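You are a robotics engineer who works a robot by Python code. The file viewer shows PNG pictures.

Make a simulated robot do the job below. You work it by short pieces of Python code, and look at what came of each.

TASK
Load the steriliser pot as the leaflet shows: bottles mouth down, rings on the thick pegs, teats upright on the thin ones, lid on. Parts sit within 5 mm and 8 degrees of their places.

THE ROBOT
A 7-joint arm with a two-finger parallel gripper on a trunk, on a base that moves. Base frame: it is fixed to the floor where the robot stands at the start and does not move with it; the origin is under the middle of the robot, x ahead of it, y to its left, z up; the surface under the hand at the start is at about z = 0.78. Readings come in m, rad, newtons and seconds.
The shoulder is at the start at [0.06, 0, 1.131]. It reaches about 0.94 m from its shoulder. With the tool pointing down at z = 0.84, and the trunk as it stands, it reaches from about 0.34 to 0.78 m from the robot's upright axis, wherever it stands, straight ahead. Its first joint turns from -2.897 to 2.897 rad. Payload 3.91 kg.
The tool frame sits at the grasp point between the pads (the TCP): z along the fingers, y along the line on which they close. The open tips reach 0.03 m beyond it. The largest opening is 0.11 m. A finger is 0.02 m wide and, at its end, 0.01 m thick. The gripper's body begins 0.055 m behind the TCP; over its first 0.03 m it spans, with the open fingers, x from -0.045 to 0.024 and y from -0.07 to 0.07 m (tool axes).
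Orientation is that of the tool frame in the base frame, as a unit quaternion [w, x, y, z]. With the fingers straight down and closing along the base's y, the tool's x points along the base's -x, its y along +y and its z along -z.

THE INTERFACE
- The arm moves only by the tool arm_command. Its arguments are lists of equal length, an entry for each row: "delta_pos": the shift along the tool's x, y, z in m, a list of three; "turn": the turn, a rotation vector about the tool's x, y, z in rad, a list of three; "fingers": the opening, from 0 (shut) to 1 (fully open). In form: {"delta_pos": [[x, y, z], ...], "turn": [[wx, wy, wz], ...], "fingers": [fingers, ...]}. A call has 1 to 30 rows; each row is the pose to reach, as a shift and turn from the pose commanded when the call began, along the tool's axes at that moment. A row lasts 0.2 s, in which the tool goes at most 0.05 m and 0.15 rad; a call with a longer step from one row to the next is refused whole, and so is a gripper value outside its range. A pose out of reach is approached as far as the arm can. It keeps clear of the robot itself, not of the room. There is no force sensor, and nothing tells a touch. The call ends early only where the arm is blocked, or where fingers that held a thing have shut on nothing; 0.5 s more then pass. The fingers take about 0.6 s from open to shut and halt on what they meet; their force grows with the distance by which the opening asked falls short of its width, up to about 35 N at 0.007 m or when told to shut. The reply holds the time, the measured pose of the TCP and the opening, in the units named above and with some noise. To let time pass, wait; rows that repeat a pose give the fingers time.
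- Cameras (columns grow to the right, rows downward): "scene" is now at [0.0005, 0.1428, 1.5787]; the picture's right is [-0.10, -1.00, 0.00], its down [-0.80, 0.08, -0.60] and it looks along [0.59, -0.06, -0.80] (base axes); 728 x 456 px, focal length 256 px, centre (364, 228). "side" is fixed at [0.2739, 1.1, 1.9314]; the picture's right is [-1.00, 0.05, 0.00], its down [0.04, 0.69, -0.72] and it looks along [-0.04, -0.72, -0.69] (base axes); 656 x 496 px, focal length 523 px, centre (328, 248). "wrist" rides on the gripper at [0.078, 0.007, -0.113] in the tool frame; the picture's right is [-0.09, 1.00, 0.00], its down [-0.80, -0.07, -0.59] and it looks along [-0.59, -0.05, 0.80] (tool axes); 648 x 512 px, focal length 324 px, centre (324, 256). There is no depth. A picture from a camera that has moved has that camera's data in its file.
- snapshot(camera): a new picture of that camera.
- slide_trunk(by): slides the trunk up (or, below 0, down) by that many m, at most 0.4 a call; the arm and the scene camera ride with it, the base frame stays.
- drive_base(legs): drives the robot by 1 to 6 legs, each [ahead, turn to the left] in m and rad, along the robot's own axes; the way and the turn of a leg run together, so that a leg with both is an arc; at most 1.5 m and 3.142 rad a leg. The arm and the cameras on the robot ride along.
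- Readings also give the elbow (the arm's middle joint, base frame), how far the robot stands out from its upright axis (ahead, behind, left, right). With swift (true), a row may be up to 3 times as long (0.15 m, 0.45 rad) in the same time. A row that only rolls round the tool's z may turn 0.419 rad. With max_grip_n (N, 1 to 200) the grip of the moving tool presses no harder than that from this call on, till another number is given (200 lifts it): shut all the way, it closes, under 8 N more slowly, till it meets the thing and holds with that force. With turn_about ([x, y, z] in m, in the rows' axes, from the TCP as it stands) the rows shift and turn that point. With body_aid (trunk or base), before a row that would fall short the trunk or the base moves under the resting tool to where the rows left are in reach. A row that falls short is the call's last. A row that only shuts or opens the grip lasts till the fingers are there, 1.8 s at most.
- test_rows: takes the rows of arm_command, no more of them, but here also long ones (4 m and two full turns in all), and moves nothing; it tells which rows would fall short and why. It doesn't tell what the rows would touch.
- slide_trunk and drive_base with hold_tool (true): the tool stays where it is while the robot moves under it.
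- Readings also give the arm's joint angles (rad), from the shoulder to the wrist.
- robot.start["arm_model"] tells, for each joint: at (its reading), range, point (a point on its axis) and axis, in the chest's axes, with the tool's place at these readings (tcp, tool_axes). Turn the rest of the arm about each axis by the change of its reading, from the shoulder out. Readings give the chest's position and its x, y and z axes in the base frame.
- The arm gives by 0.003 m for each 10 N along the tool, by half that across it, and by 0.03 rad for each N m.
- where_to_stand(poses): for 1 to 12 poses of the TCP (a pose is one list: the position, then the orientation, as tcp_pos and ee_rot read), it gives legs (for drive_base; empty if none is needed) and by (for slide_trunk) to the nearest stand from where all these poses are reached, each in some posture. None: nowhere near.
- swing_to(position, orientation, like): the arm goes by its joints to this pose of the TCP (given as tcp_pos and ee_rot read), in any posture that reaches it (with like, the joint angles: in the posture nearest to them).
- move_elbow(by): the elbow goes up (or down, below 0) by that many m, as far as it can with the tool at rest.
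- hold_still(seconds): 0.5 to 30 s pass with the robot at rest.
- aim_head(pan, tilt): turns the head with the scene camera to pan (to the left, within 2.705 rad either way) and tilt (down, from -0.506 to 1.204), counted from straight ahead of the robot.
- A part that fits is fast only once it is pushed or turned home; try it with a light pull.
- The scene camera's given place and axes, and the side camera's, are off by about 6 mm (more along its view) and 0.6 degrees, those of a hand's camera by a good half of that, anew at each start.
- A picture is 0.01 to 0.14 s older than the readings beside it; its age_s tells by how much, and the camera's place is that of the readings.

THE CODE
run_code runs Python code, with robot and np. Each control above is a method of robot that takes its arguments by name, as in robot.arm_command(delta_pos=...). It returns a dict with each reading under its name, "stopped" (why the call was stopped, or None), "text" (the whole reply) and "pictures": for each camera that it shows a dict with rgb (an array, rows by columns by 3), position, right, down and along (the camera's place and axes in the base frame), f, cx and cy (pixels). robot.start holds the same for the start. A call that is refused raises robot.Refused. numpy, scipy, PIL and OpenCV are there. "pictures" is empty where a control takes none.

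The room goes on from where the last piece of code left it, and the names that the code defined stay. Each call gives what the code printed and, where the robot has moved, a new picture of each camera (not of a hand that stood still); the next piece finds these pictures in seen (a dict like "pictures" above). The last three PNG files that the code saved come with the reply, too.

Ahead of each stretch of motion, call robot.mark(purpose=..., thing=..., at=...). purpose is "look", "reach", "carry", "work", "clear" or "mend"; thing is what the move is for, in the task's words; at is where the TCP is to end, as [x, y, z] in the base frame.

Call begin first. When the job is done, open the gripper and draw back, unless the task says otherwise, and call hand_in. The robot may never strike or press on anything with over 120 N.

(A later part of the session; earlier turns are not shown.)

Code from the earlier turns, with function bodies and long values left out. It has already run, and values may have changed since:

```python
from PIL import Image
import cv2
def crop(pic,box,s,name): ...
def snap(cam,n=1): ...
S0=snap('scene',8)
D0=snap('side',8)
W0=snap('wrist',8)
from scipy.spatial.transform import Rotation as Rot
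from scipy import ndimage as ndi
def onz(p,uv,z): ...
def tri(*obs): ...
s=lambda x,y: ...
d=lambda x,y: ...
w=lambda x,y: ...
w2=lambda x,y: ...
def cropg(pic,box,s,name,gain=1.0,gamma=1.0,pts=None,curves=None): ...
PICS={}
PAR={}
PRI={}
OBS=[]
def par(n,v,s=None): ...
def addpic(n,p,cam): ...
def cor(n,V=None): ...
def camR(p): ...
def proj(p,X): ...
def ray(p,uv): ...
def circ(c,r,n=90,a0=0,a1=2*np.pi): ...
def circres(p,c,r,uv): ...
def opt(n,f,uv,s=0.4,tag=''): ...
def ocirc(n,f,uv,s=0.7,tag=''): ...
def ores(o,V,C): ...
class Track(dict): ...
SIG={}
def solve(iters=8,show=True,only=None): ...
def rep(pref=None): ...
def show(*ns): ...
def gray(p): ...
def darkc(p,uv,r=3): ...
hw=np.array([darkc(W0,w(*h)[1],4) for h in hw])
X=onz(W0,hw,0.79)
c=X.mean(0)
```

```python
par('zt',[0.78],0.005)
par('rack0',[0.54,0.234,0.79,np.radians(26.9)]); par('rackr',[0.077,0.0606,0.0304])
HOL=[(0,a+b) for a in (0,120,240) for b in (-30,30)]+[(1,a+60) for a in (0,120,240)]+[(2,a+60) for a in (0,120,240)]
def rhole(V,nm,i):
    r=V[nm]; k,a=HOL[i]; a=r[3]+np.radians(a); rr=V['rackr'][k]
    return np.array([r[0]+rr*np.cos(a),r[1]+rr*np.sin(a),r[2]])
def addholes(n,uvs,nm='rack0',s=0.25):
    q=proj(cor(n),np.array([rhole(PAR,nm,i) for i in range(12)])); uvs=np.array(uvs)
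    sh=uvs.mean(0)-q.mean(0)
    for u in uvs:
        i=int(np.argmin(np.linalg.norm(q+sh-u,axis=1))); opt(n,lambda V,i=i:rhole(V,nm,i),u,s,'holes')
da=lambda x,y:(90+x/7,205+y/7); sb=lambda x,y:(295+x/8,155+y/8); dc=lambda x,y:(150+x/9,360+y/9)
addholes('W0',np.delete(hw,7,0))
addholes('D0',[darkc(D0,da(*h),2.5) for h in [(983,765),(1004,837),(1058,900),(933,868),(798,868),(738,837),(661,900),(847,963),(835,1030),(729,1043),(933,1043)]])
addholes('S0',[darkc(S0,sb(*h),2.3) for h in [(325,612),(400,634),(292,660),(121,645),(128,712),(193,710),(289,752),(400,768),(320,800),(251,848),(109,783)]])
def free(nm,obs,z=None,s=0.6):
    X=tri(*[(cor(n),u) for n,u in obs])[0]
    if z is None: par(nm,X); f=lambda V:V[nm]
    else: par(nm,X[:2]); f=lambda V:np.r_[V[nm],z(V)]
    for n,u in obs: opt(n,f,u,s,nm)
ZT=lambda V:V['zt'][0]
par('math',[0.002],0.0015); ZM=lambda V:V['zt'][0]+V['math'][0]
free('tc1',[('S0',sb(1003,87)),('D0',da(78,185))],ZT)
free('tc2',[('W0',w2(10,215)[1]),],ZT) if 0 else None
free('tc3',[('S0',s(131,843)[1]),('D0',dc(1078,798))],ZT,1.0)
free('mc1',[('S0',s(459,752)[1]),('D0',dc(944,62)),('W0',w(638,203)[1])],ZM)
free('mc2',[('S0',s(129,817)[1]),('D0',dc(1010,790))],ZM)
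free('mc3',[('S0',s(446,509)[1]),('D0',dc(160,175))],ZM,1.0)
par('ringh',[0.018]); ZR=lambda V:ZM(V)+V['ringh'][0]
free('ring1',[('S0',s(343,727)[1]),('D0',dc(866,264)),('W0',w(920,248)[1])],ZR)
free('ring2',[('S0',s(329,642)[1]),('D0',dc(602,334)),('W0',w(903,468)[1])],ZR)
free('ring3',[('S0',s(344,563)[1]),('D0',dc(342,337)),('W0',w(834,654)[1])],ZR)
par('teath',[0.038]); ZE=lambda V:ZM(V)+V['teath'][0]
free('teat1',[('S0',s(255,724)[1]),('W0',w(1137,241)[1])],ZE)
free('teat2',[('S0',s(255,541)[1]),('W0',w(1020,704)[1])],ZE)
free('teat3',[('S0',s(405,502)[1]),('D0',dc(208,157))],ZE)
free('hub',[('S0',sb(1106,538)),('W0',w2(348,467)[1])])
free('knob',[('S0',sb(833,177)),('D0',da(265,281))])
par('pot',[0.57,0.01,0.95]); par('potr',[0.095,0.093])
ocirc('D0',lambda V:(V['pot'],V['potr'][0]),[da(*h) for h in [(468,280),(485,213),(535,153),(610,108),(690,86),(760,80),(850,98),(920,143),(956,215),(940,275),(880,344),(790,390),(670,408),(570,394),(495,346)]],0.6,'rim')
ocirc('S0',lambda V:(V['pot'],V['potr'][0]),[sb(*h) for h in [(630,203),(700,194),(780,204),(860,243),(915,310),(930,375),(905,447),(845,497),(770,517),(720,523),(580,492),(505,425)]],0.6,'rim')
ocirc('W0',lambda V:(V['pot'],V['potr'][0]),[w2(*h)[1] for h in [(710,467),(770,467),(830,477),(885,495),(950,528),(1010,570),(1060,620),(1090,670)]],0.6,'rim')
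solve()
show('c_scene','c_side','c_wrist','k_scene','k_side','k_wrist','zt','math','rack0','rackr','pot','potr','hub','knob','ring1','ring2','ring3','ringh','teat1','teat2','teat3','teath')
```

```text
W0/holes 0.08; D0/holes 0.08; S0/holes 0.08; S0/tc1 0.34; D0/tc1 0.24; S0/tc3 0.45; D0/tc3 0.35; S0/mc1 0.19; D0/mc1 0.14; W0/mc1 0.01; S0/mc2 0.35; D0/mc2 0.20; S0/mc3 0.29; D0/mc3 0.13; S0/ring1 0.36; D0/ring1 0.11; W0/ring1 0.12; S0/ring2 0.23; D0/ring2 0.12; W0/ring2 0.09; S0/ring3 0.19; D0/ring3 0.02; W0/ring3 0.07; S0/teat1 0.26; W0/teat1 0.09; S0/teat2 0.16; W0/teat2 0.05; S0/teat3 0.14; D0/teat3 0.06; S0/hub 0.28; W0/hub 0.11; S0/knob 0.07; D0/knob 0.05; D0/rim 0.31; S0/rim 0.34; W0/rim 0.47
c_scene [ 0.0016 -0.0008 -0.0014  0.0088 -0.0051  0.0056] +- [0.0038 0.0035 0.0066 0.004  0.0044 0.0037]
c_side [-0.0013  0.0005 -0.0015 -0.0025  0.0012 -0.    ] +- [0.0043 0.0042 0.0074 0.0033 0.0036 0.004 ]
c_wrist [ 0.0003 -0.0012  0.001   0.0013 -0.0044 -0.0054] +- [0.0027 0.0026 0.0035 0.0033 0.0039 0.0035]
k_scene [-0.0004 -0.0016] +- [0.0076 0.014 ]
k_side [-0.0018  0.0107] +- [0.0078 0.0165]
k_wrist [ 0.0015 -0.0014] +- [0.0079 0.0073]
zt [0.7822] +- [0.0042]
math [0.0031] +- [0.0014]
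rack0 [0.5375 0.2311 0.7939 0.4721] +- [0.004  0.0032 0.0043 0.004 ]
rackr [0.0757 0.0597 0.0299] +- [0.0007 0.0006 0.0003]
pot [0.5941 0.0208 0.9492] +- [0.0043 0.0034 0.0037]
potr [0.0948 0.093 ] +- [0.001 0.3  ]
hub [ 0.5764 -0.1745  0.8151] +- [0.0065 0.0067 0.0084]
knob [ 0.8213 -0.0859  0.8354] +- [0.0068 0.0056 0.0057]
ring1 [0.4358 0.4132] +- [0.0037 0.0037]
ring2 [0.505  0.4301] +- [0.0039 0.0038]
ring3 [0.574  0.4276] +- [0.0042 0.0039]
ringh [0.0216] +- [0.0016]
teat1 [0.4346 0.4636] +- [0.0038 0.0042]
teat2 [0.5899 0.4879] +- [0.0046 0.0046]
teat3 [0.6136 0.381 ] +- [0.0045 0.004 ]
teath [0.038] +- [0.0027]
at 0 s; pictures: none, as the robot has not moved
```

```python
for c in ['scene','side','wrist']: PRI['k_'+c]=(np.zeros(2),np.array([0.003,0.004]))
par('rackR',[0.087]); par('post',[0.11,0.15])
ocirc('W0',lambda V:(V['rack0'][:3],V['rackR'][0]),[w(*h)[1] for h in [(305,331),(400,347),(480,400),(532,495),(33,590),(60,478),(140,385),(60,700),(140,768),(250,792)]],0.5,'rackR')
ocirc('D0',lambda V:(V['rack0'][:3],V['rackR'][0]),[da(*h) for h in [(1097,880),(1060,775),(960,718),(740,765),(650,850),(621,935)]],0.5,'rackR')
opt('W0',lambda V:V['rack0'][:3]+[0,0,V['post'][1]],w(367,824)[1],1,'post'); opt('D0',lambda V:V['rack0'][:3]+[0,0,V['post'][1]],da(798,657),1,'post')
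opt('W0',lambda V:V['rack0'][:3]+[0,0,V['post'][0]],w(338,745)[1],1,'post'); opt('D0',lambda V:V['rack0'][:3]+[0,0,V['post'][0]],da(818,729),1,'post')
par('bh',[0.095]); par('br',[0.025]); ZB=lambda V:ZM(V)+V['bh'][0]
par('b1',[0.43,0.52]); par('b2',[0.5,0.53]); par('b3',[0.575,0.54])
ocirc('D0',lambda V:(np.r_[V['b1'],ZB(V)],V['br'][0]),[dc(*h) for h in [(717,505),(745,438),(820,402),(890,425),(920,490),(885,565),(810,593),(745,570)]],0.6,'b1')
ocirc('D0',lambda V:(np.r_[V['b2'],ZB(V)],V['br'][0]),[dc(*h) for h in [(400,560),(435,490),(520,450),(585,475),(612,535),(575,608),(495,642),(425,620)]],0.6,'b2')
ocirc('D0',lambda V:(np.r_[V['b3'],ZB(V)],V['br'][0]),[dc(*h) for h in [(77,620),(115,543),(205,502),(275,527),(297,585),(255,662),(170,696),(100,675)]],0.6,'b3')
ocirc('S0',lambda V:(np.r_[V['b1'],ZB(V)],V['br'][0]),[s(*h)[1] for h in [(83,702),(97,672),(130,659),(160,670),(168,695),(153,722),(122,733),(93,724)]],0.6,'b1')
ocirc('S0',lambda V:(np.r_[V['b2'],ZB(V)],V['br'][0]),[s(*h)[1] for h in [(95,605),(108,577),(140,564),(168,574),(177,597),(162,623),(132,634),(104,626)]],0.6,'b2')
ocirc('S0',lambda V:(np.r_[V['b3'],ZB(V)],V['br'][0]),[s(*h)[1] for h in [(106,517),(119,491),(150,479),(177,488),(186,510),(172,535),(142,545),(115,537)]],0.6,'b3')
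par('tray0',[0.576,-0.175,0.785,0]); par('trayR',[0.087]); par('hubh',[0.03])
ocirc('S0',lambda V:(V['tray0'][:3],V['trayR'][0]),[sb(*h) for h in [(919,570),(945,500),(1000,462),(1080,446),(1160,458),(945,640),(1010,692),(1080,717),(1140,720)]],0.6,'trayR')
ocirc('W0',lambda V:(V['tray0'][:3],V['trayR'][0]),[w2(*h)[1] for h in [(156,345),(175,285),(230,242),(310,228),(400,243),(480,283),(535,330),(180,430),(235,500),(330,563)]],0.5,'trayR')
ocirc('D0',lambda V:(V['tray0'][:3],V['trayR'][0]),[da(*h) for h in [(870,91),(950,92),(1015,118),(1055,175)]],0.6,'trayR')
OBS[:]=[o for o in OBS if o['tag']!='hub']
for n,u in [('S0',sb(1106,538)),('W0',w2(348,467)[1])]: opt(n,lambda V:V['tray0'][:3]+[0,0,V['hubh'][0]],u,0.4,'hub')
par('lidR',[0.097,0.005])
ocirc('D0',lambda V:(np.r_[V['knob'][:2],ZT(V)+V['lidR'][1]],V['lidR'][0]),[da(*h) for h in [(58,400),(90,318),(160,253),(250,212),(350,202),(440,218),(240,519),(340,503),(430,460),(490,410)]],0.6,'lid')
ocirc('S0',lambda V:(np.r_[V['knob'][:2],ZT(V)+V['lidR'][1]],V['lidR'][0]),[sb(*h) for h in [(1003,250),(985,200),(930,150),(985,310),(945,345)]],0.6,'lid')
ocirc('D0',lambda V:(np.r_[V['pot'][:2],ZT(V)+0.003],V['potr'][1]),[da(*h) for h in [(740,697),(640,672),(900,650),(980,585)]],0.8,'potb')
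ocirc('S0',lambda V:(np.r_[V['pot'][:2],ZT(V)+0.003],V['potr'][1]),[sb(*h) for h in [(700,750),(600,728),(520,665),(800,728)]],0.8,'potb')
ocirc('W0',lambda V:(np.r_[V['pot'][:2],ZT(V)+0.003],V['potr'][1]),[w2(*h)[1] for h in [(850,200),(750,222),(960,222),(1060,290)]],0.8,'potb')
solve()
show('zt','math','rack0','rackR','post','pot','potr','tray0','trayR','hubh','knob','lidR','b1','b2','b3','bh','br')
def U(a): return np.array([np.cos(a),np.sin(a),0])
Z=np.array([0,0,1.])
r=PAR['rack0']
cv=[circ(r[:3],PAR['rackR'][0]),circ(r[:3],0.008,20),circ(r[:3]+Z*PAR['post'][0],0.008,20),circ(r[:3]+Z*PAR['post'][1],0.005,20)]
for k in range(3):
    c=r[:3]+0.052*U(r[3]+k*2*np.pi/3); cv+=[circ(c,0.012,20),circ(c+Z*0.04,0.006,12)]
cropg(cor('W0'),(325,125,470,270),7,'a.png',curves=cv)
cropg(cor('D0'),(170,285,255,370),12,'b.png',curves=cv)
```

```text
W0/holes 0.09; D0/holes 0.08; S0/holes 0.08; S0/tc1 0.63; D0/tc1 0.37; S0/tc3 0.57; D0/tc3 0.47; S0/mc1 0.25; D0/mc1 0.24; W0/mc1 0.04; S0/mc2 0.51; D0/mc2 0.25; S0/mc3 0.29; D0/mc3 0.14; S0/ring1 0.47; D0/ring1 0.03; W0/ring1 0.14; S0/ring2 0.37; D0/ring2 0.17; W0/ring2 0.08; S0/ring3 0.32; D0/ring3 0.14; W0/ring3 0.05; S0/teat1 0.36; W0/teat1 0.11; S0/teat2 0.03; W0/teat2 0.01; S0/teat3 0.20; D0/teat3 0.13; S0/knob 0.21; D0/knob 0.24; D0/rim 0.34; S0/rim 0.30; W0/rim 0.49; W0/rackR 0.57; D0/rackR 0.66; W0/post 0.14; D0/post 0.23; D0/b1 0.34; D0/b2 0.32; D0/b3 0.23; S0/b1 0.59; S0/b2 0.68; S0/b3 0.91; S0/trayR 0.37; W0/trayR 0.30; D0/trayR 0.12; S0/hub 0.12; W0/hub 0.14; D0/lid 0.32; S0/lid 0.31; D0/potb 0.33; S0/potb 0.15; W0/potb 0.56
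zt [0.7813] +- [0.0038]
math [0.0034] +- [0.0013]
rack0 [0.5381 0.229  0.7934 0.4709] +- [0.0035 0.0029 0.0037 0.0038]
rackR [0.0896] +- [0.0006]
post [0.1035 0.1431] +- [0.002  0.0019]
pot [0.5949 0.0189 0.9487] +- [0.0038 0.0033 0.0034]
potr [0.0947 0.0963] +- [0.0007 0.0015]
tray0 [ 0.5764 -0.1773  0.7858  0.    ] +- [0.0045 0.0048 0.0051 0.3   ]
trayR [0.0847] +- [0.001]
hubh [0.0298] +- [0.0009]
knob [ 0.822  -0.0881  0.8348] +- [0.0053 0.0046 0.0048]
lidR [0.1004 0.009 ] +- [0.001  0.0031]
b1 [0.4327 0.5206] +- [0.0032 0.0033]
b2 [0.5065 0.5296] +- [0.0034 0.0034]
b3 [0.5807 0.5389] +- [0.0036 0.0035]
bh [0.0967] +- [0.0016]
br [0.0253] +- [0.0003]
at 0 s; pictures: a.png, b.png
```

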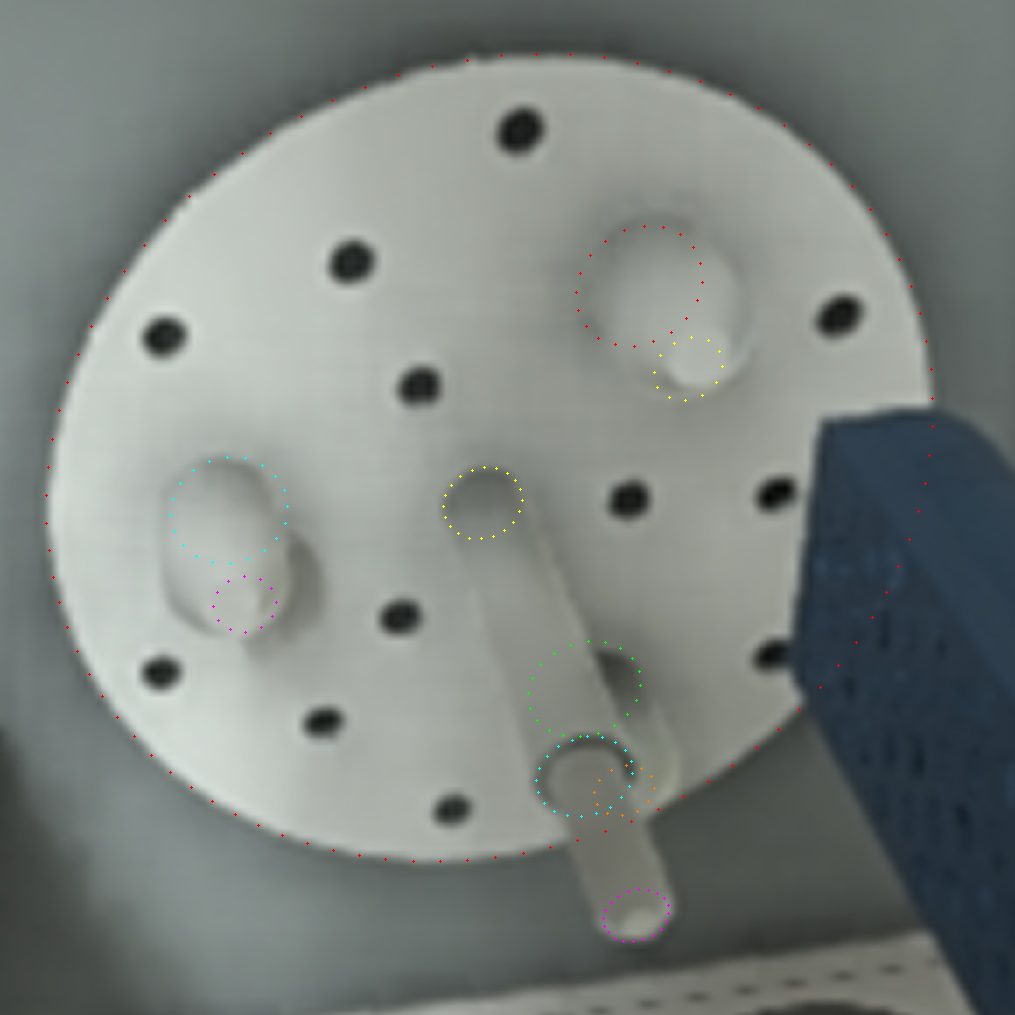

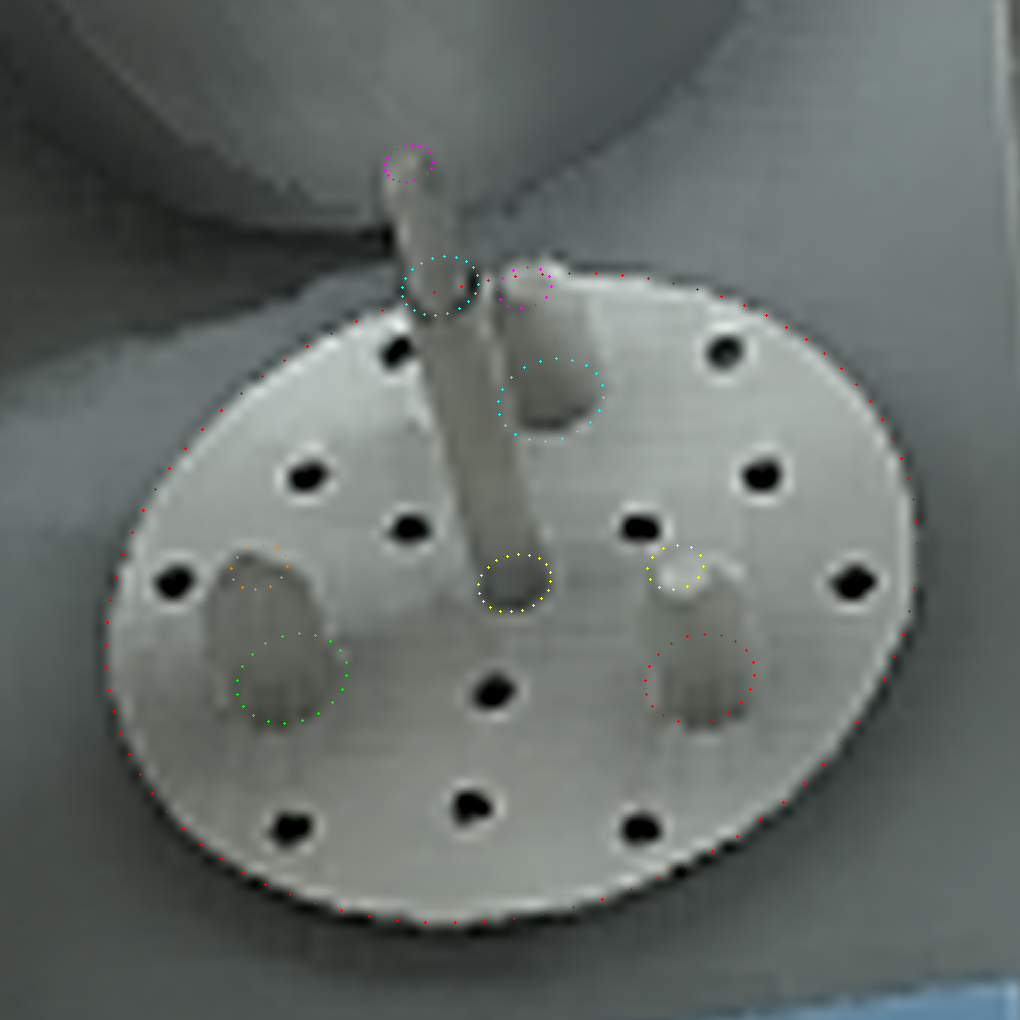

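```python
R0=np.diag([-1.,1,-1])
def Ry(psi): return Rot.from_euler('z',psi,degrees=True).as_matrix()@R0
def quat(R): q=Rot.from_matrix(R).as_quat(); return [q[3],q[0],q[1],q[2]]
def q2R(q): return Rot.from_quat([q[1],q[2],q[3],q[0]]).as_matrix()
cS,cD,cW=cor('S0'),cor('D0'),cor('W0')
h1=tri((cS,sb(697,573)),(cD,da(970,309)),(cW,w2(781,399)[1])); h2=tri((cS,sb(831,549)),(cD,da(958,215)))
print(h1,h2); zh=h1[0][2]
hn=onz(cD,da(1040,255),zh); hf=onz(cD,da(404,322),zh); print(hn,hf,np.degrees(np.arctan2(*(hf-hn)[1::-1])))
m=(h1[0]+onz(cS,sb(831,549),zh))/2; print(np.degrees(np.arctan2(*(PAR['pot']-m)[1::-1])))
print('leaflet TL',tri((cS,s(53,127)[1]),(cD,d(57,838)[1])))
print('leaflet BL',onz(cD,d(523,1035)[1],0.783),'BR',onz(cD,d(574,462)[1],0.783))
for nm,u,v in [('thick',sb(1140,668),w2(303,313)[1]),('thin',sb(1021,641),w2(461,345)[1])]:
    x=onz(cS,u,0.786)-PAR['tray0'][:3]; y=onz(cW,v,0.786)-PAR['tray0'][:3]
    print(nm,[(np.hypot(*a[:2]).round(4),np.degrees(np.arctan2(a[1],a[0])).round(1)) for a in (x,y)])
poses=[[0.538,0.229,0.905]+quat(Ry(10)),[0.595,0.019,1.1]+quat(Ry(-10)),[0.4327,0.52,0.89]+quat(Ry(7)),[0.58,0.539,0.89]+quat(Ry(7)),[0.58,0.539,1.05]+quat(Ry(7)),
[0.822,-0.088,0.845]+quat(Ry(0)),[0.80,-0.088,1.03]+quat(Ry(0)),[0.576,-0.177,0.82]+quat(Ry(0)),[0.59,0.488,0.82]+quat(Ry(0)),[0.54,0.01,0.93]+quat(Ry(8)),[0.56,0.06,0.9]+quat(Ry(-52)),[0.575,-0.03,0.9]+quat(Ry(68))]
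print(robot.where_to_stand(poses=[[float(x) for x in p] for p in poses])['text'])
```

```text
(array([0.4965, 0.0369, 0.9223]), [array([-0.1,  0.1]), array([-0.3, -0.2]), array([ 0.1, -0.8])]) (array([ 0.5055, -0.0204,  0.9199]), [array([ 0. , -0.1]), array([0.1, 0.1])])
[0.47   0.0078 0.9223] [0.7188 0.0336 0.9223] 5.9232318143062175
6.154676109878848
leaflet TL (array([0.7924, 0.5781, 1.0435]), [array([-0. ,  0.1]), array([-0.2, -0.2])])
leaflet BL [0.6421 0.5615 0.783 ] BR [0.6852 0.1509 0.783 ]
thick [(np.float64(0.0557), np.float64(-172.2)), (np.float64(0.0523), np.float64(-169.7))]
thin [(np.float64(0.0559), np.float64(127.3)), (np.float64(0.0558), np.float64(126.3))]
legs: [[0.0, 0.464], [0.1677, 0.0], [0.0, -0.464]]
by: 0.0
at 0 s; pictures: scene, wrist, side
```

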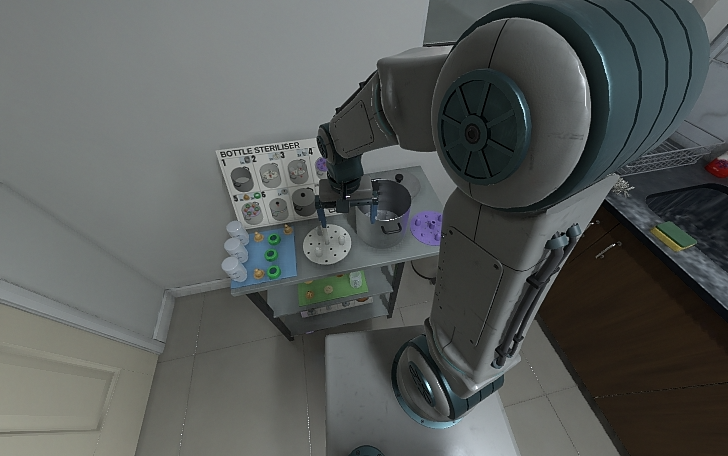

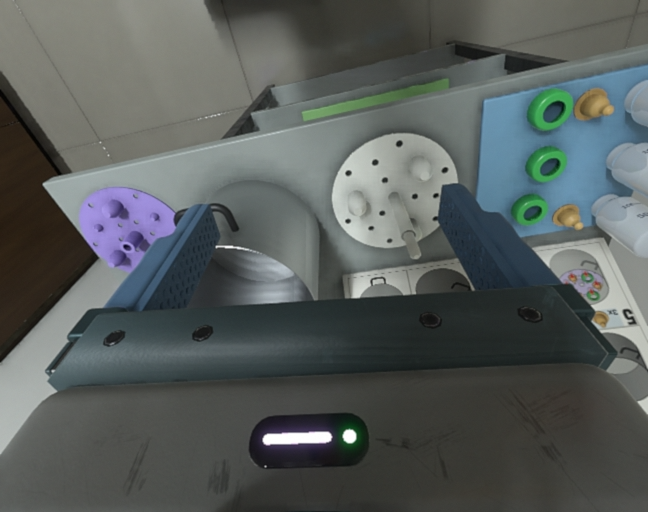

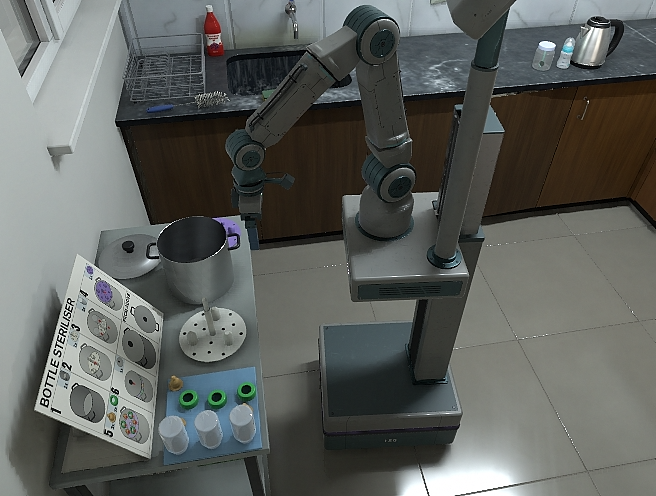

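```python
print('base front',[onz(cD,(325,420),z) for z in (0.15,0.25,0.35)],'chest',onz(cD,(352,281),0.97))
robot.mark(purpose='reach',thing='white bottle rack',at=[0.502,0.144,1.106])
r=robot.drive_base(legs=[[0.10,0.0]]); print(r['text'])
LAST=r
```

```text
base front [array([0.2364, 0.1512, 0.15  ]), array([0.2384, 0.2045, 0.25  ]), array([0.2404, 0.2578, 0.35  ])] chest [0.1681 0.2196 0.97  ]
time: 1.4
tcp_pos: [0.5029, 0.1438, 1.106]
ee_rot: [-0.001, 0.0, 1.0, 0.0]
width: 0.11
joint angles: [-0.363, 0.103, 0.035, 2.155, -0.005, 0.883, 0.401]
elbow: [0.2284, 0.0275, 1.5063]
trunk travel left (down, up): [-0.576, 0.034]
robot x, y, heading: [0.0987, -0.0035, -0.003]
stands out: [0.459, 0.25, 0.258, 0.258]
chest position: [0.1005, -0.0001, 1.1305]
chest axes: [[1.0, 0.0002, -0.0005], [-0.0002, 1.0, -0.0001], [0.0005, 0.0001, 1.0]]
head pan, tilt: [-0.096, 0.93]
at 1 s; pictures: scene, wrist, side
```

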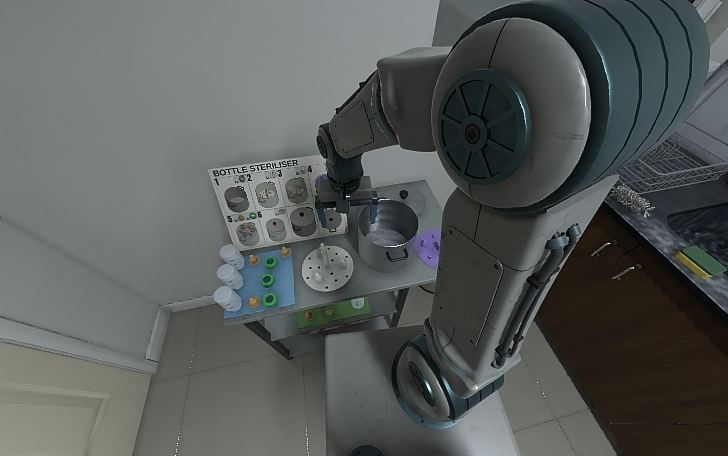

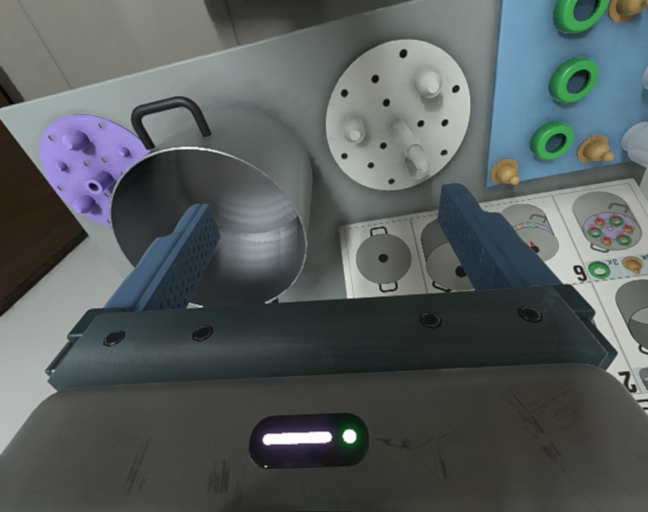

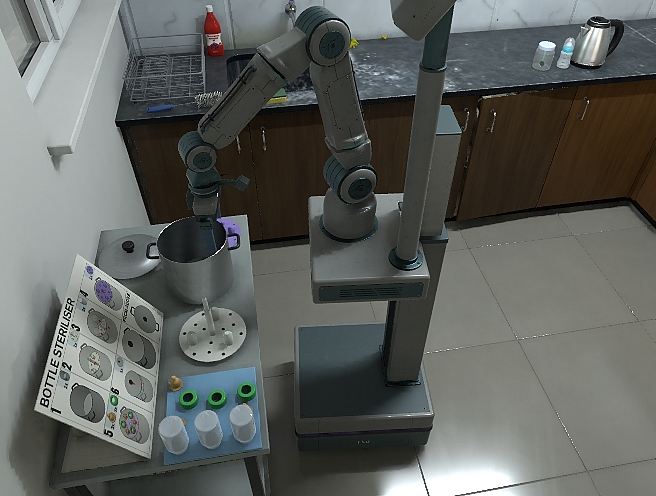

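```python
def snap(cam,n=1):
    ps=[robot.snapshot(camera=cam)['pictures'][cam] for i in range(n)]
    p=dict(ps[-1]); p['rgbf']=np.mean([q['rgb'].astype(np.float32) for q in ps],0); p['rgb']=np.clip(p['rgbf']+0.5,0,255).astype(np.uint8)
    for k in ['position','right','down','along']: p[k]=np.mean([q[k] for q in ps],0)
    p['sd']=np.std([q['position'] for q in ps],0)
    return p
def take(n,cam,k=5):
    addpic(n,snap(cam,k),cam); return cor(n)
take('W1','wrist'); take('S1','scene'); print(PICS['W1']['sd'],PICS['W1']['position'],PICS['W1']['along'],PICS['W0']['position'],PICS['W0']['along'])
def autoholes(n,nm='rack0',skip=(),tol=4,s=0.25):
    p=cor(n); got=[]
    for i in range(12):
        if i in skip: continue
        X=rhole(PAR,nm,i); q=proj(p,X); rr=max(2.3,0.0048*p['f']/((X-p['position'])@p['along']))
        u=darkc(p,q,rr)
        if u is not None and np.linalg.norm(u-q)<tol: opt(n,lambda V,i=i:rhole(V,nm,i),u,s,'holes'); got.append((i,(u-q).round(1)))
    print(n,got)
autoholes('W1'); autoholes('S1')
cropg(cor('W1'),(30,90,330,320),4,'a.png',1.1,0.9,curves=[circ(PAR['pot'],PAR['potr'][0]),circ(PAR['tray0'][:3],PAR['trayR'][0])])
cropg(cor('W1'),(470,0,648,290),4,'b.png')
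cropg(cor('S1'),(205,155,325,255),10,'c.png',1.4)
```

```text
[0. 0. 0.] [0.4247 0.1521 1.2207] [ 0.5923 -0.0528 -0.804 ] [0.3225 0.151  1.2207] [ 0.5919 -0.0514 -0.8044]
W1 [(0, array([0.1, 1.7])), (1, array([-0. ,  1.6])), (2, array([-0. ,  2.1])), (3, array([0.1, 2.2])), (4, array([0.3, 2.2])), (5, array([0.3, 1.9])), (6, array([-0.1,  2. ])), (7, array([0.1, 2.3])), (8, array([0.2, 1.8])), (9, array([-0.1,  2. ])), (10, array([0.1, 2.3])), (11, array([0.2, 2. ]))]
S1 [(0, array([0.2, 0.1])), (1, array([ 0.2, -0.1])), (2, array([ 0.1, -0.2])), (3, array([-0.1, -0.1])), (4, array([ 0.1, -0.1])), (5, array([ 0.1, -0. ])), (6, array([-0. , -0.1])), (7, array([-0. , -0.2])), (8, array([-0. , -0.1])), (9, array([-0. , -0.2])), (10, array([ 0. , -0.1])), (11, array([ 0.1, -0.2]))]
at 1 s; pictures: a.png, b.png, c.png
```

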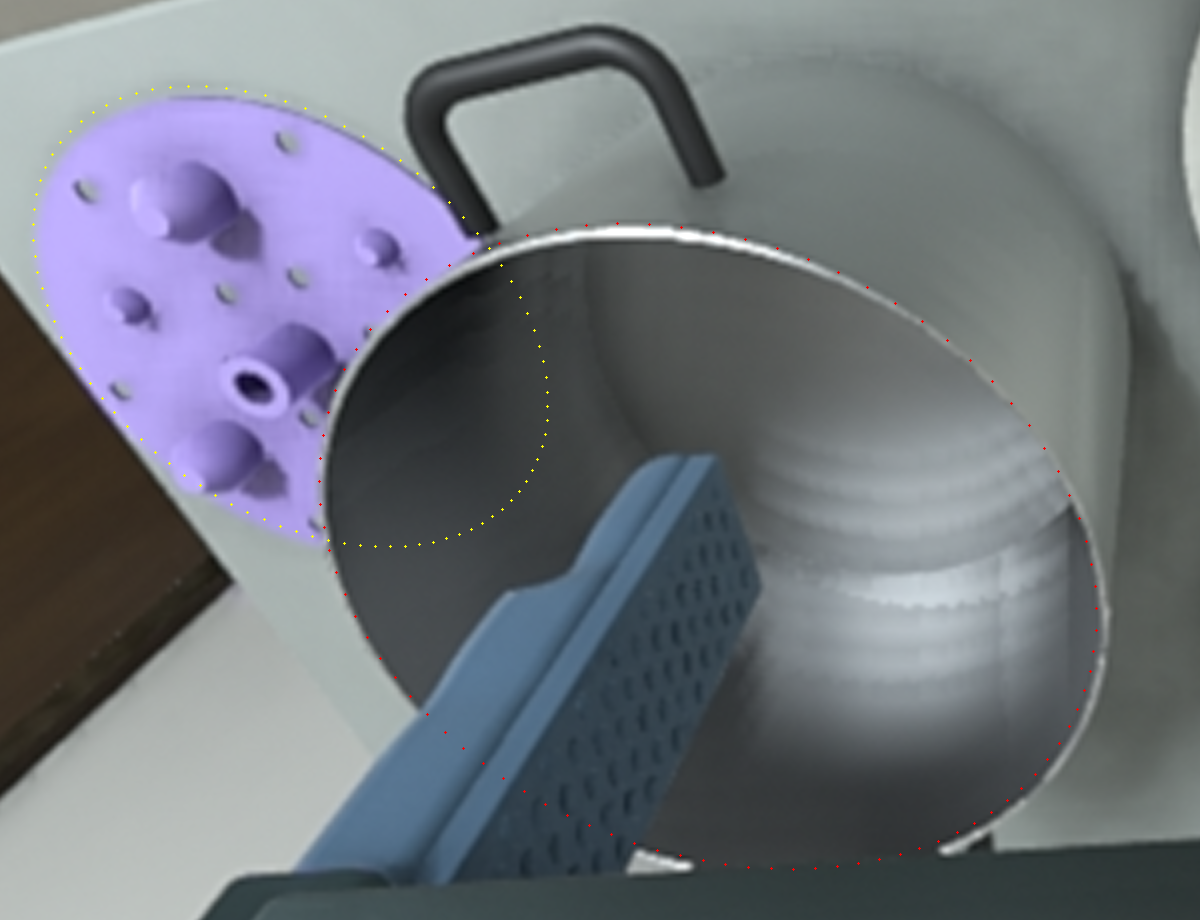

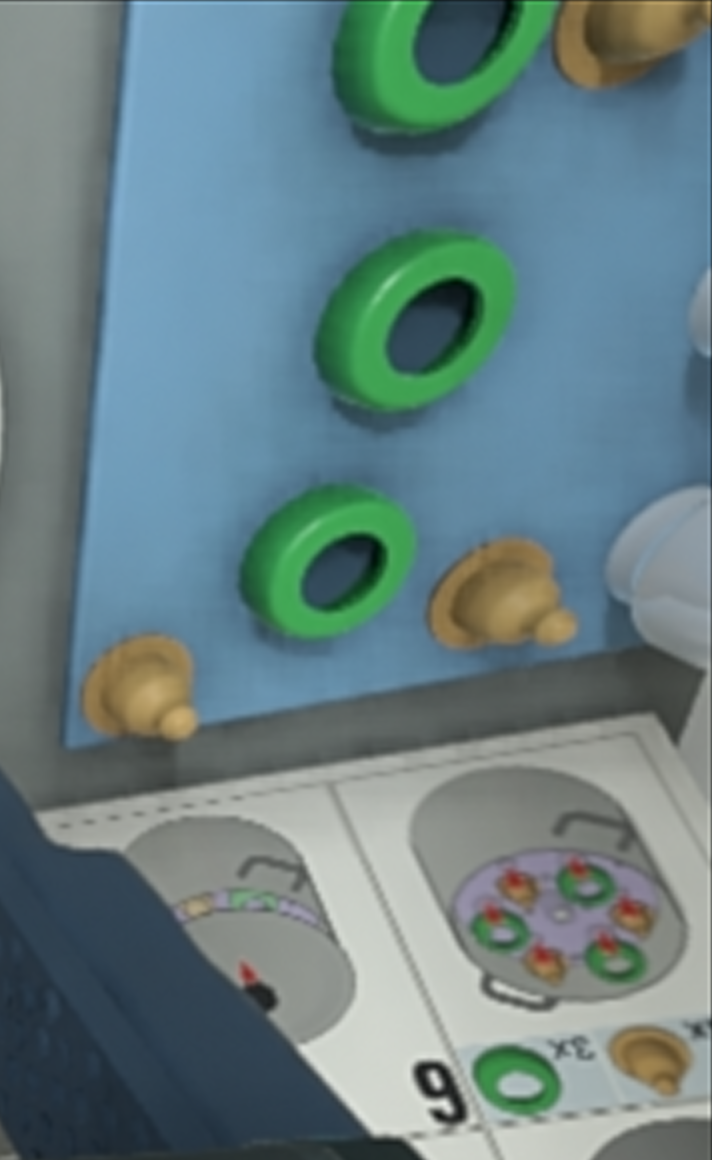

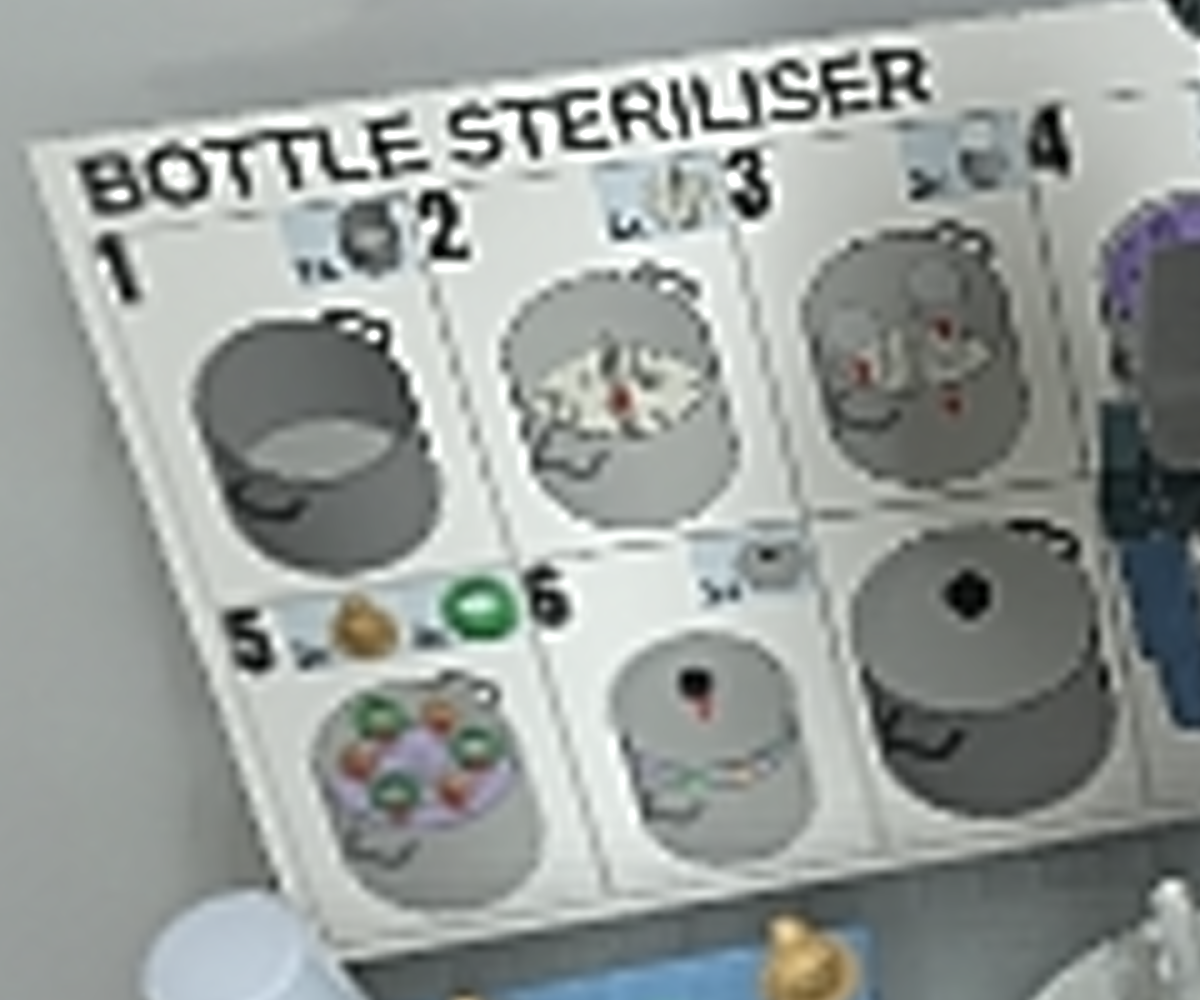

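```python
print(LAST['tcp_pos'],LAST['ee_rot'],LAST['joint angles'])
HE_t=np.array([0.078,0.007,-0.113])
Ms=[q2R(r['ee_rot']).T@PICS[n]['R0'] for n,r in (('W0',robot.start),('W1',LAST))]
u_,s_,vt_=np.linalg.svd(sum(Ms)); HE_R=u_@vt_; print(HE_R.T)
def retie(p,r):
    R=q2R(r['ee_rot']); p['given']=(p['position'],np.array([p['right'],p['down'],p['along']]).T)
    p['tcp']=np.array(r['tcp_pos']); p['Rt']=R
    p['position']=p['tcp']+R@HE_t; p['R0']=R@HE_R; p['right'],p['down'],p['along']=p['R0'].T
    par('p_'+p['name'],np.zeros(6),[.0004]*3+[.0012]*3)
retie(PICS['W0'],robot.start); retie(PICS['W1'],LAST)
def take(n,cam,k=4):
    addpic(n,snap(cam,k),cam)
    if cam=='wrist': retie(PICS[n],LAST)
    if cam=='scene': par('p_'+n,np.zeros(6),[.0008]*3+[.0015]*3)
    if cam=='side':
        for k in ['position','right','down','along']: PICS[n][k]=D0[k]
        par('p_'+n,PAR['p_D0'],1e-5)
    return cor(n)
par('p_D0',np.zeros(6),1e-5)
for n in ('S0','S1'): par('p_'+n,np.zeros(6),[.0008]*3+[.0015]*3)
def samp(p,uv):
    a=p['rgbf']; return np.stack([ndi.map_coordinates(a[...,c],[uv[...,1]-0.5,uv[...,0]-0.5],order=1,mode='nearest') for c in range(3)],-1)
def edges(p,c,r,ok=None,n=72,k=4,mode='edge',feat=None,thr=4,angs=None):
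    a=np.radians(angs) if angs is not None else np.linspace(0,2*np.pi,n,endpoint=False)
    N=np.stack([np.cos(a),np.sin(a),0*a],-1); T=np.stack([-np.sin(a),np.cos(a),0*a],-1); c=np.array(c,float)
    q=proj(p,c+r*N); t=proj(p,c+r*N+1e-4*T)-q; t/=np.linalg.norm(t,axis=1,keepdims=True); nn=np.stack([t[:,1],-t[:,0]],1)
    nn*=np.sign(((proj(p,c+(r+1e-4)*N)-q)*nn).sum(1))[:,None]
    ts=np.arange(-k-2,k+2.01,0.2); out=[]; Hh,Ww=p['rgb'].shape[:2]
    for qi,ni in zip(q,nn):
        if not(3<qi[0]<Ww-3 and 3<qi[1]<Hh-3): continue
        if ok is not None and not ok(qi): continue
        ti=np.array([-ni[1],ni[0]]); v=np.mean([samp(p,qi+ts[:,None]*ni+ti*j) for j in (-1,0,1)],0)
        if mode=='ridge': sc=-ndi.gaussian_filter1d(v.mean(1),4,order=2,truncate=6)*25
        elif feat is not None: sc=-ndi.gaussian_filter1d(feat(v),3,order=1)*5
        else: sc=np.linalg.norm(ndi.gaussian_filter1d(v,3,order=1,axis=0),axis=1)*5/1.7
        sc=np.where(np.abs(ts)<=k+1e-6,sc,-1); i=np.argmax(sc)
        if sc[i]>thr and abs(ts[i])<k-0.1: out.append(qi+ts[i]*ni)
    return np.array(out).reshape(-1,2)
def notin(*polys):
    return lambda q: all(cv2.pointPolygonTest(np.float32(P_),(float(q[0]),float(q[1])),True)<-4 for P_ in polys)
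HANDOPEN=[(0,480),(45,375),(88,310),(104,308),(156,236),(196,203),(210,203),(221,237),(188,306),(470,290),(439,222),(442,184),(465,184),(500,212),(562,284),(620,350),(648,420),(648,512),(0,512)]
p=cor('W1'); e=edges(p,PAR['pot'],PAR['potr'][0],notin(HANDOPEN),mode='ridge',k=5,thr=3)
ocirc('W1',lambda V:(V['pot'],V['potr'][0]),e,0.5,'rim')
wa=lambda x,y:(30+x/4,90+y/4); wb=lambda x,y:(470+x/4,y/4)
opt('W1',lambda V:V['tray0'][:3]+[0,0,V['hubh'][0]],wa(254,385),0.4,'hub')
opt('W1',lambda V:np.r_[V['mc3'],ZM(V)],wb(63,747),0.6,'mc3')
opt('W1',lambda V:np.r_[V['teat3'],ZE(V)],wb(179,722),0.5,'teat'); opt('W1',lambda V:np.r_[V['teat2'],ZE(V)],wb(556,627),0.5,'teat')
opt('W1',lambda V:np.r_[V['ring2'],ZR(V)],wb(434,328),0.5,'ring'); opt('W1',lambda V:np.r_[V['ring3'],ZR(V)],wb(343,573),0.5,'ring')
purple=lambda v:v[...,2]-v[...,1]
e2=edges(p,PAR['tray0'][:3],PAR['trayR'][0],lambda q:q[0]<105 and q[1]<195 or (q[0]<130 and q[1]<135),feat=purple,k=5)
ocirc('W1',lambda V:(V['tray0'][:3],V['trayR'][0]),e2,0.6,'trayR')
solve()
show('c_wrist','zt','math','rack0','rackR','post','pot','potr','tray0','trayR','hubh')
cropg(cor('W1'),(30,90,330,320),4,'a.png',1.1,0.9,curves=[circ(PAR['pot'],PAR['potr'][0]),circ(PAR['tray0'][:3],PAR['trayR'][0]),circ(np.r_[PAR['pot'][:2],PAR['zt']+0.004],PAR['potr'][0]-0.001)],pts=list(e))
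```

```text
[0.5029, 0.1438, 1.106] [-0.001, 0.0, 1.0, 0.0] [-0.363, 0.103, 0.035, 2.155, -0.005, 0.883, 0.401]
[[-0.0886  0.9961 -0.0009]
 [-0.7998 -0.0717 -0.596 ]
 [-0.5937 -0.0521  0.803 ]]
W0/holes 0.10; D0/holes 0.08; S0/holes 0.08; S0/tc1 0.69; D0/tc1 0.39; S0/tc3 0.58; D0/tc3 0.48; S0/mc1 0.23; D0/mc1 0.15; W0/mc1 0.01; S0/mc2 0.49; D0/mc2 0.24; S0/mc3 0.48; D0/mc3 0.26; S0/ring1 0.44; D0/ring1 0.05; W0/ring1 0.11; S0/ring2 0.36; D0/ring2 0.19; W0/ring2 0.29; S0/ring3 0.33; D0/ring3 0.15; W0/ring3 0.10; S0/teat1 0.38; W0/teat1 0.10; S0/teat2 0.05; W0/teat2 0.09; S0/teat3 0.38; D0/teat3 0.12; S0/knob 0.22; D0/knob 0.23; D0/rim 0.38; S0/rim 0.26; W0/rim 0.67; W0/rackR 0.55; D0/rackR 0.67; W0/post 0.28; D0/post 0.17; D0/b1 0.34; D0/b2 0.32; D0/b3 0.23; S0/b1 0.60; S0/b2 0.68; S0/b3 0.91; S0/trayR 0.41; W0/trayR 0.28; D0/trayR 0.26; S0/hub 0.19; W0/hub 0.19; D0/lid 0.32; S0/lid 0.33; D0/potb 0.32; S0/potb 0.21; W0/potb 0.52; W1/holes 0.09; S1/holes 0.09; W1/rim 0.14; W1/hub 0.23; W1/mc3 0.08; W1/teat 0.10; W1/ring 0.15; W1/trayR 0.20
c_wrist [-0.0001 -0.0002  0.0013  0.0036 -0.0051 -0.0037] +- [0.0026 0.0025 0.003  0.0023 0.0025 0.0028]
zt [0.7804] +- [0.0034]
math [0.0035] +- [0.0013]
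rack0 [0.54   0.23   0.7921 0.4706] +- [0.0031 0.0028 0.0034 0.0033]
rackR [0.0897] +- [0.0005]
post [0.1036 0.1431] +- [0.0019 0.0018]
pot [0.5964 0.0203 0.9488] +- [0.0033 0.0029 0.003 ]
potr [0.0952 0.0961] +- [0.0005 0.0012]
tray0 [ 0.579  -0.177   0.7829  0.    ] +- [0.0037 0.0038 0.004  0.3   ]
trayR [0.0849] +- [0.0007]
hubh [0.0299] +- [0.0007]
at 1 s; pictures: a.png
```

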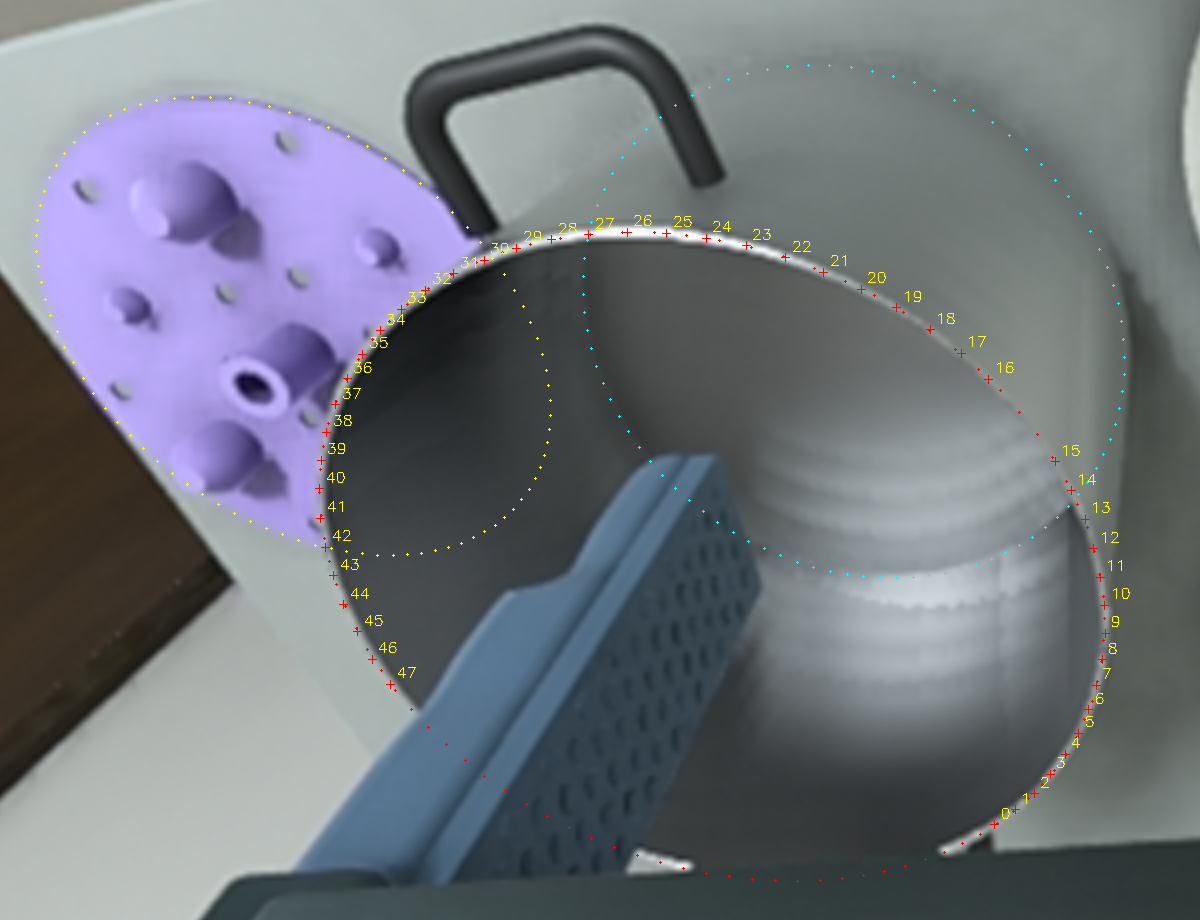

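```python
def seg(a,b,n=15): return np.linspace(np.array(a,float),np.array(b,float),n)
def fingercurves(p,wd):
    cv=[]
    for sg in (1,-1):
        y=sg*wd/2; y2=sg*(wd/2+0.01)
        L=np.vstack([seg([.01,y,-.05],[.01,y,.03],17),seg([-.01,y,-.05],[-.01,y,.03],17),seg([.01,y,.03],[-.01,y,.03],9),seg([.01,y,.03],[.01,y2,.03],6),seg([.01,y2,.03],[.01,y2,0],7)])
        cv.append(p['tcp']+L@p['Rt'].T)
    return cv
def cor0(n):
    V=dict(PAR); V['p_'+n]=np.zeros(6); return cor(n,V)
p=cor0('W1')
a=cropg(p,(140,180,240,320),7,None,1.4,0.9,curves=fingercurves(p,0.11)); b=cropg(p,(420,170,520,310),7,None,1.4,0.8,curves=fingercurves(p,0.11))
Image.fromarray(np.hstack([a,b])).save('a.png')
```

```text
at 1 s; pictures: a.png
```

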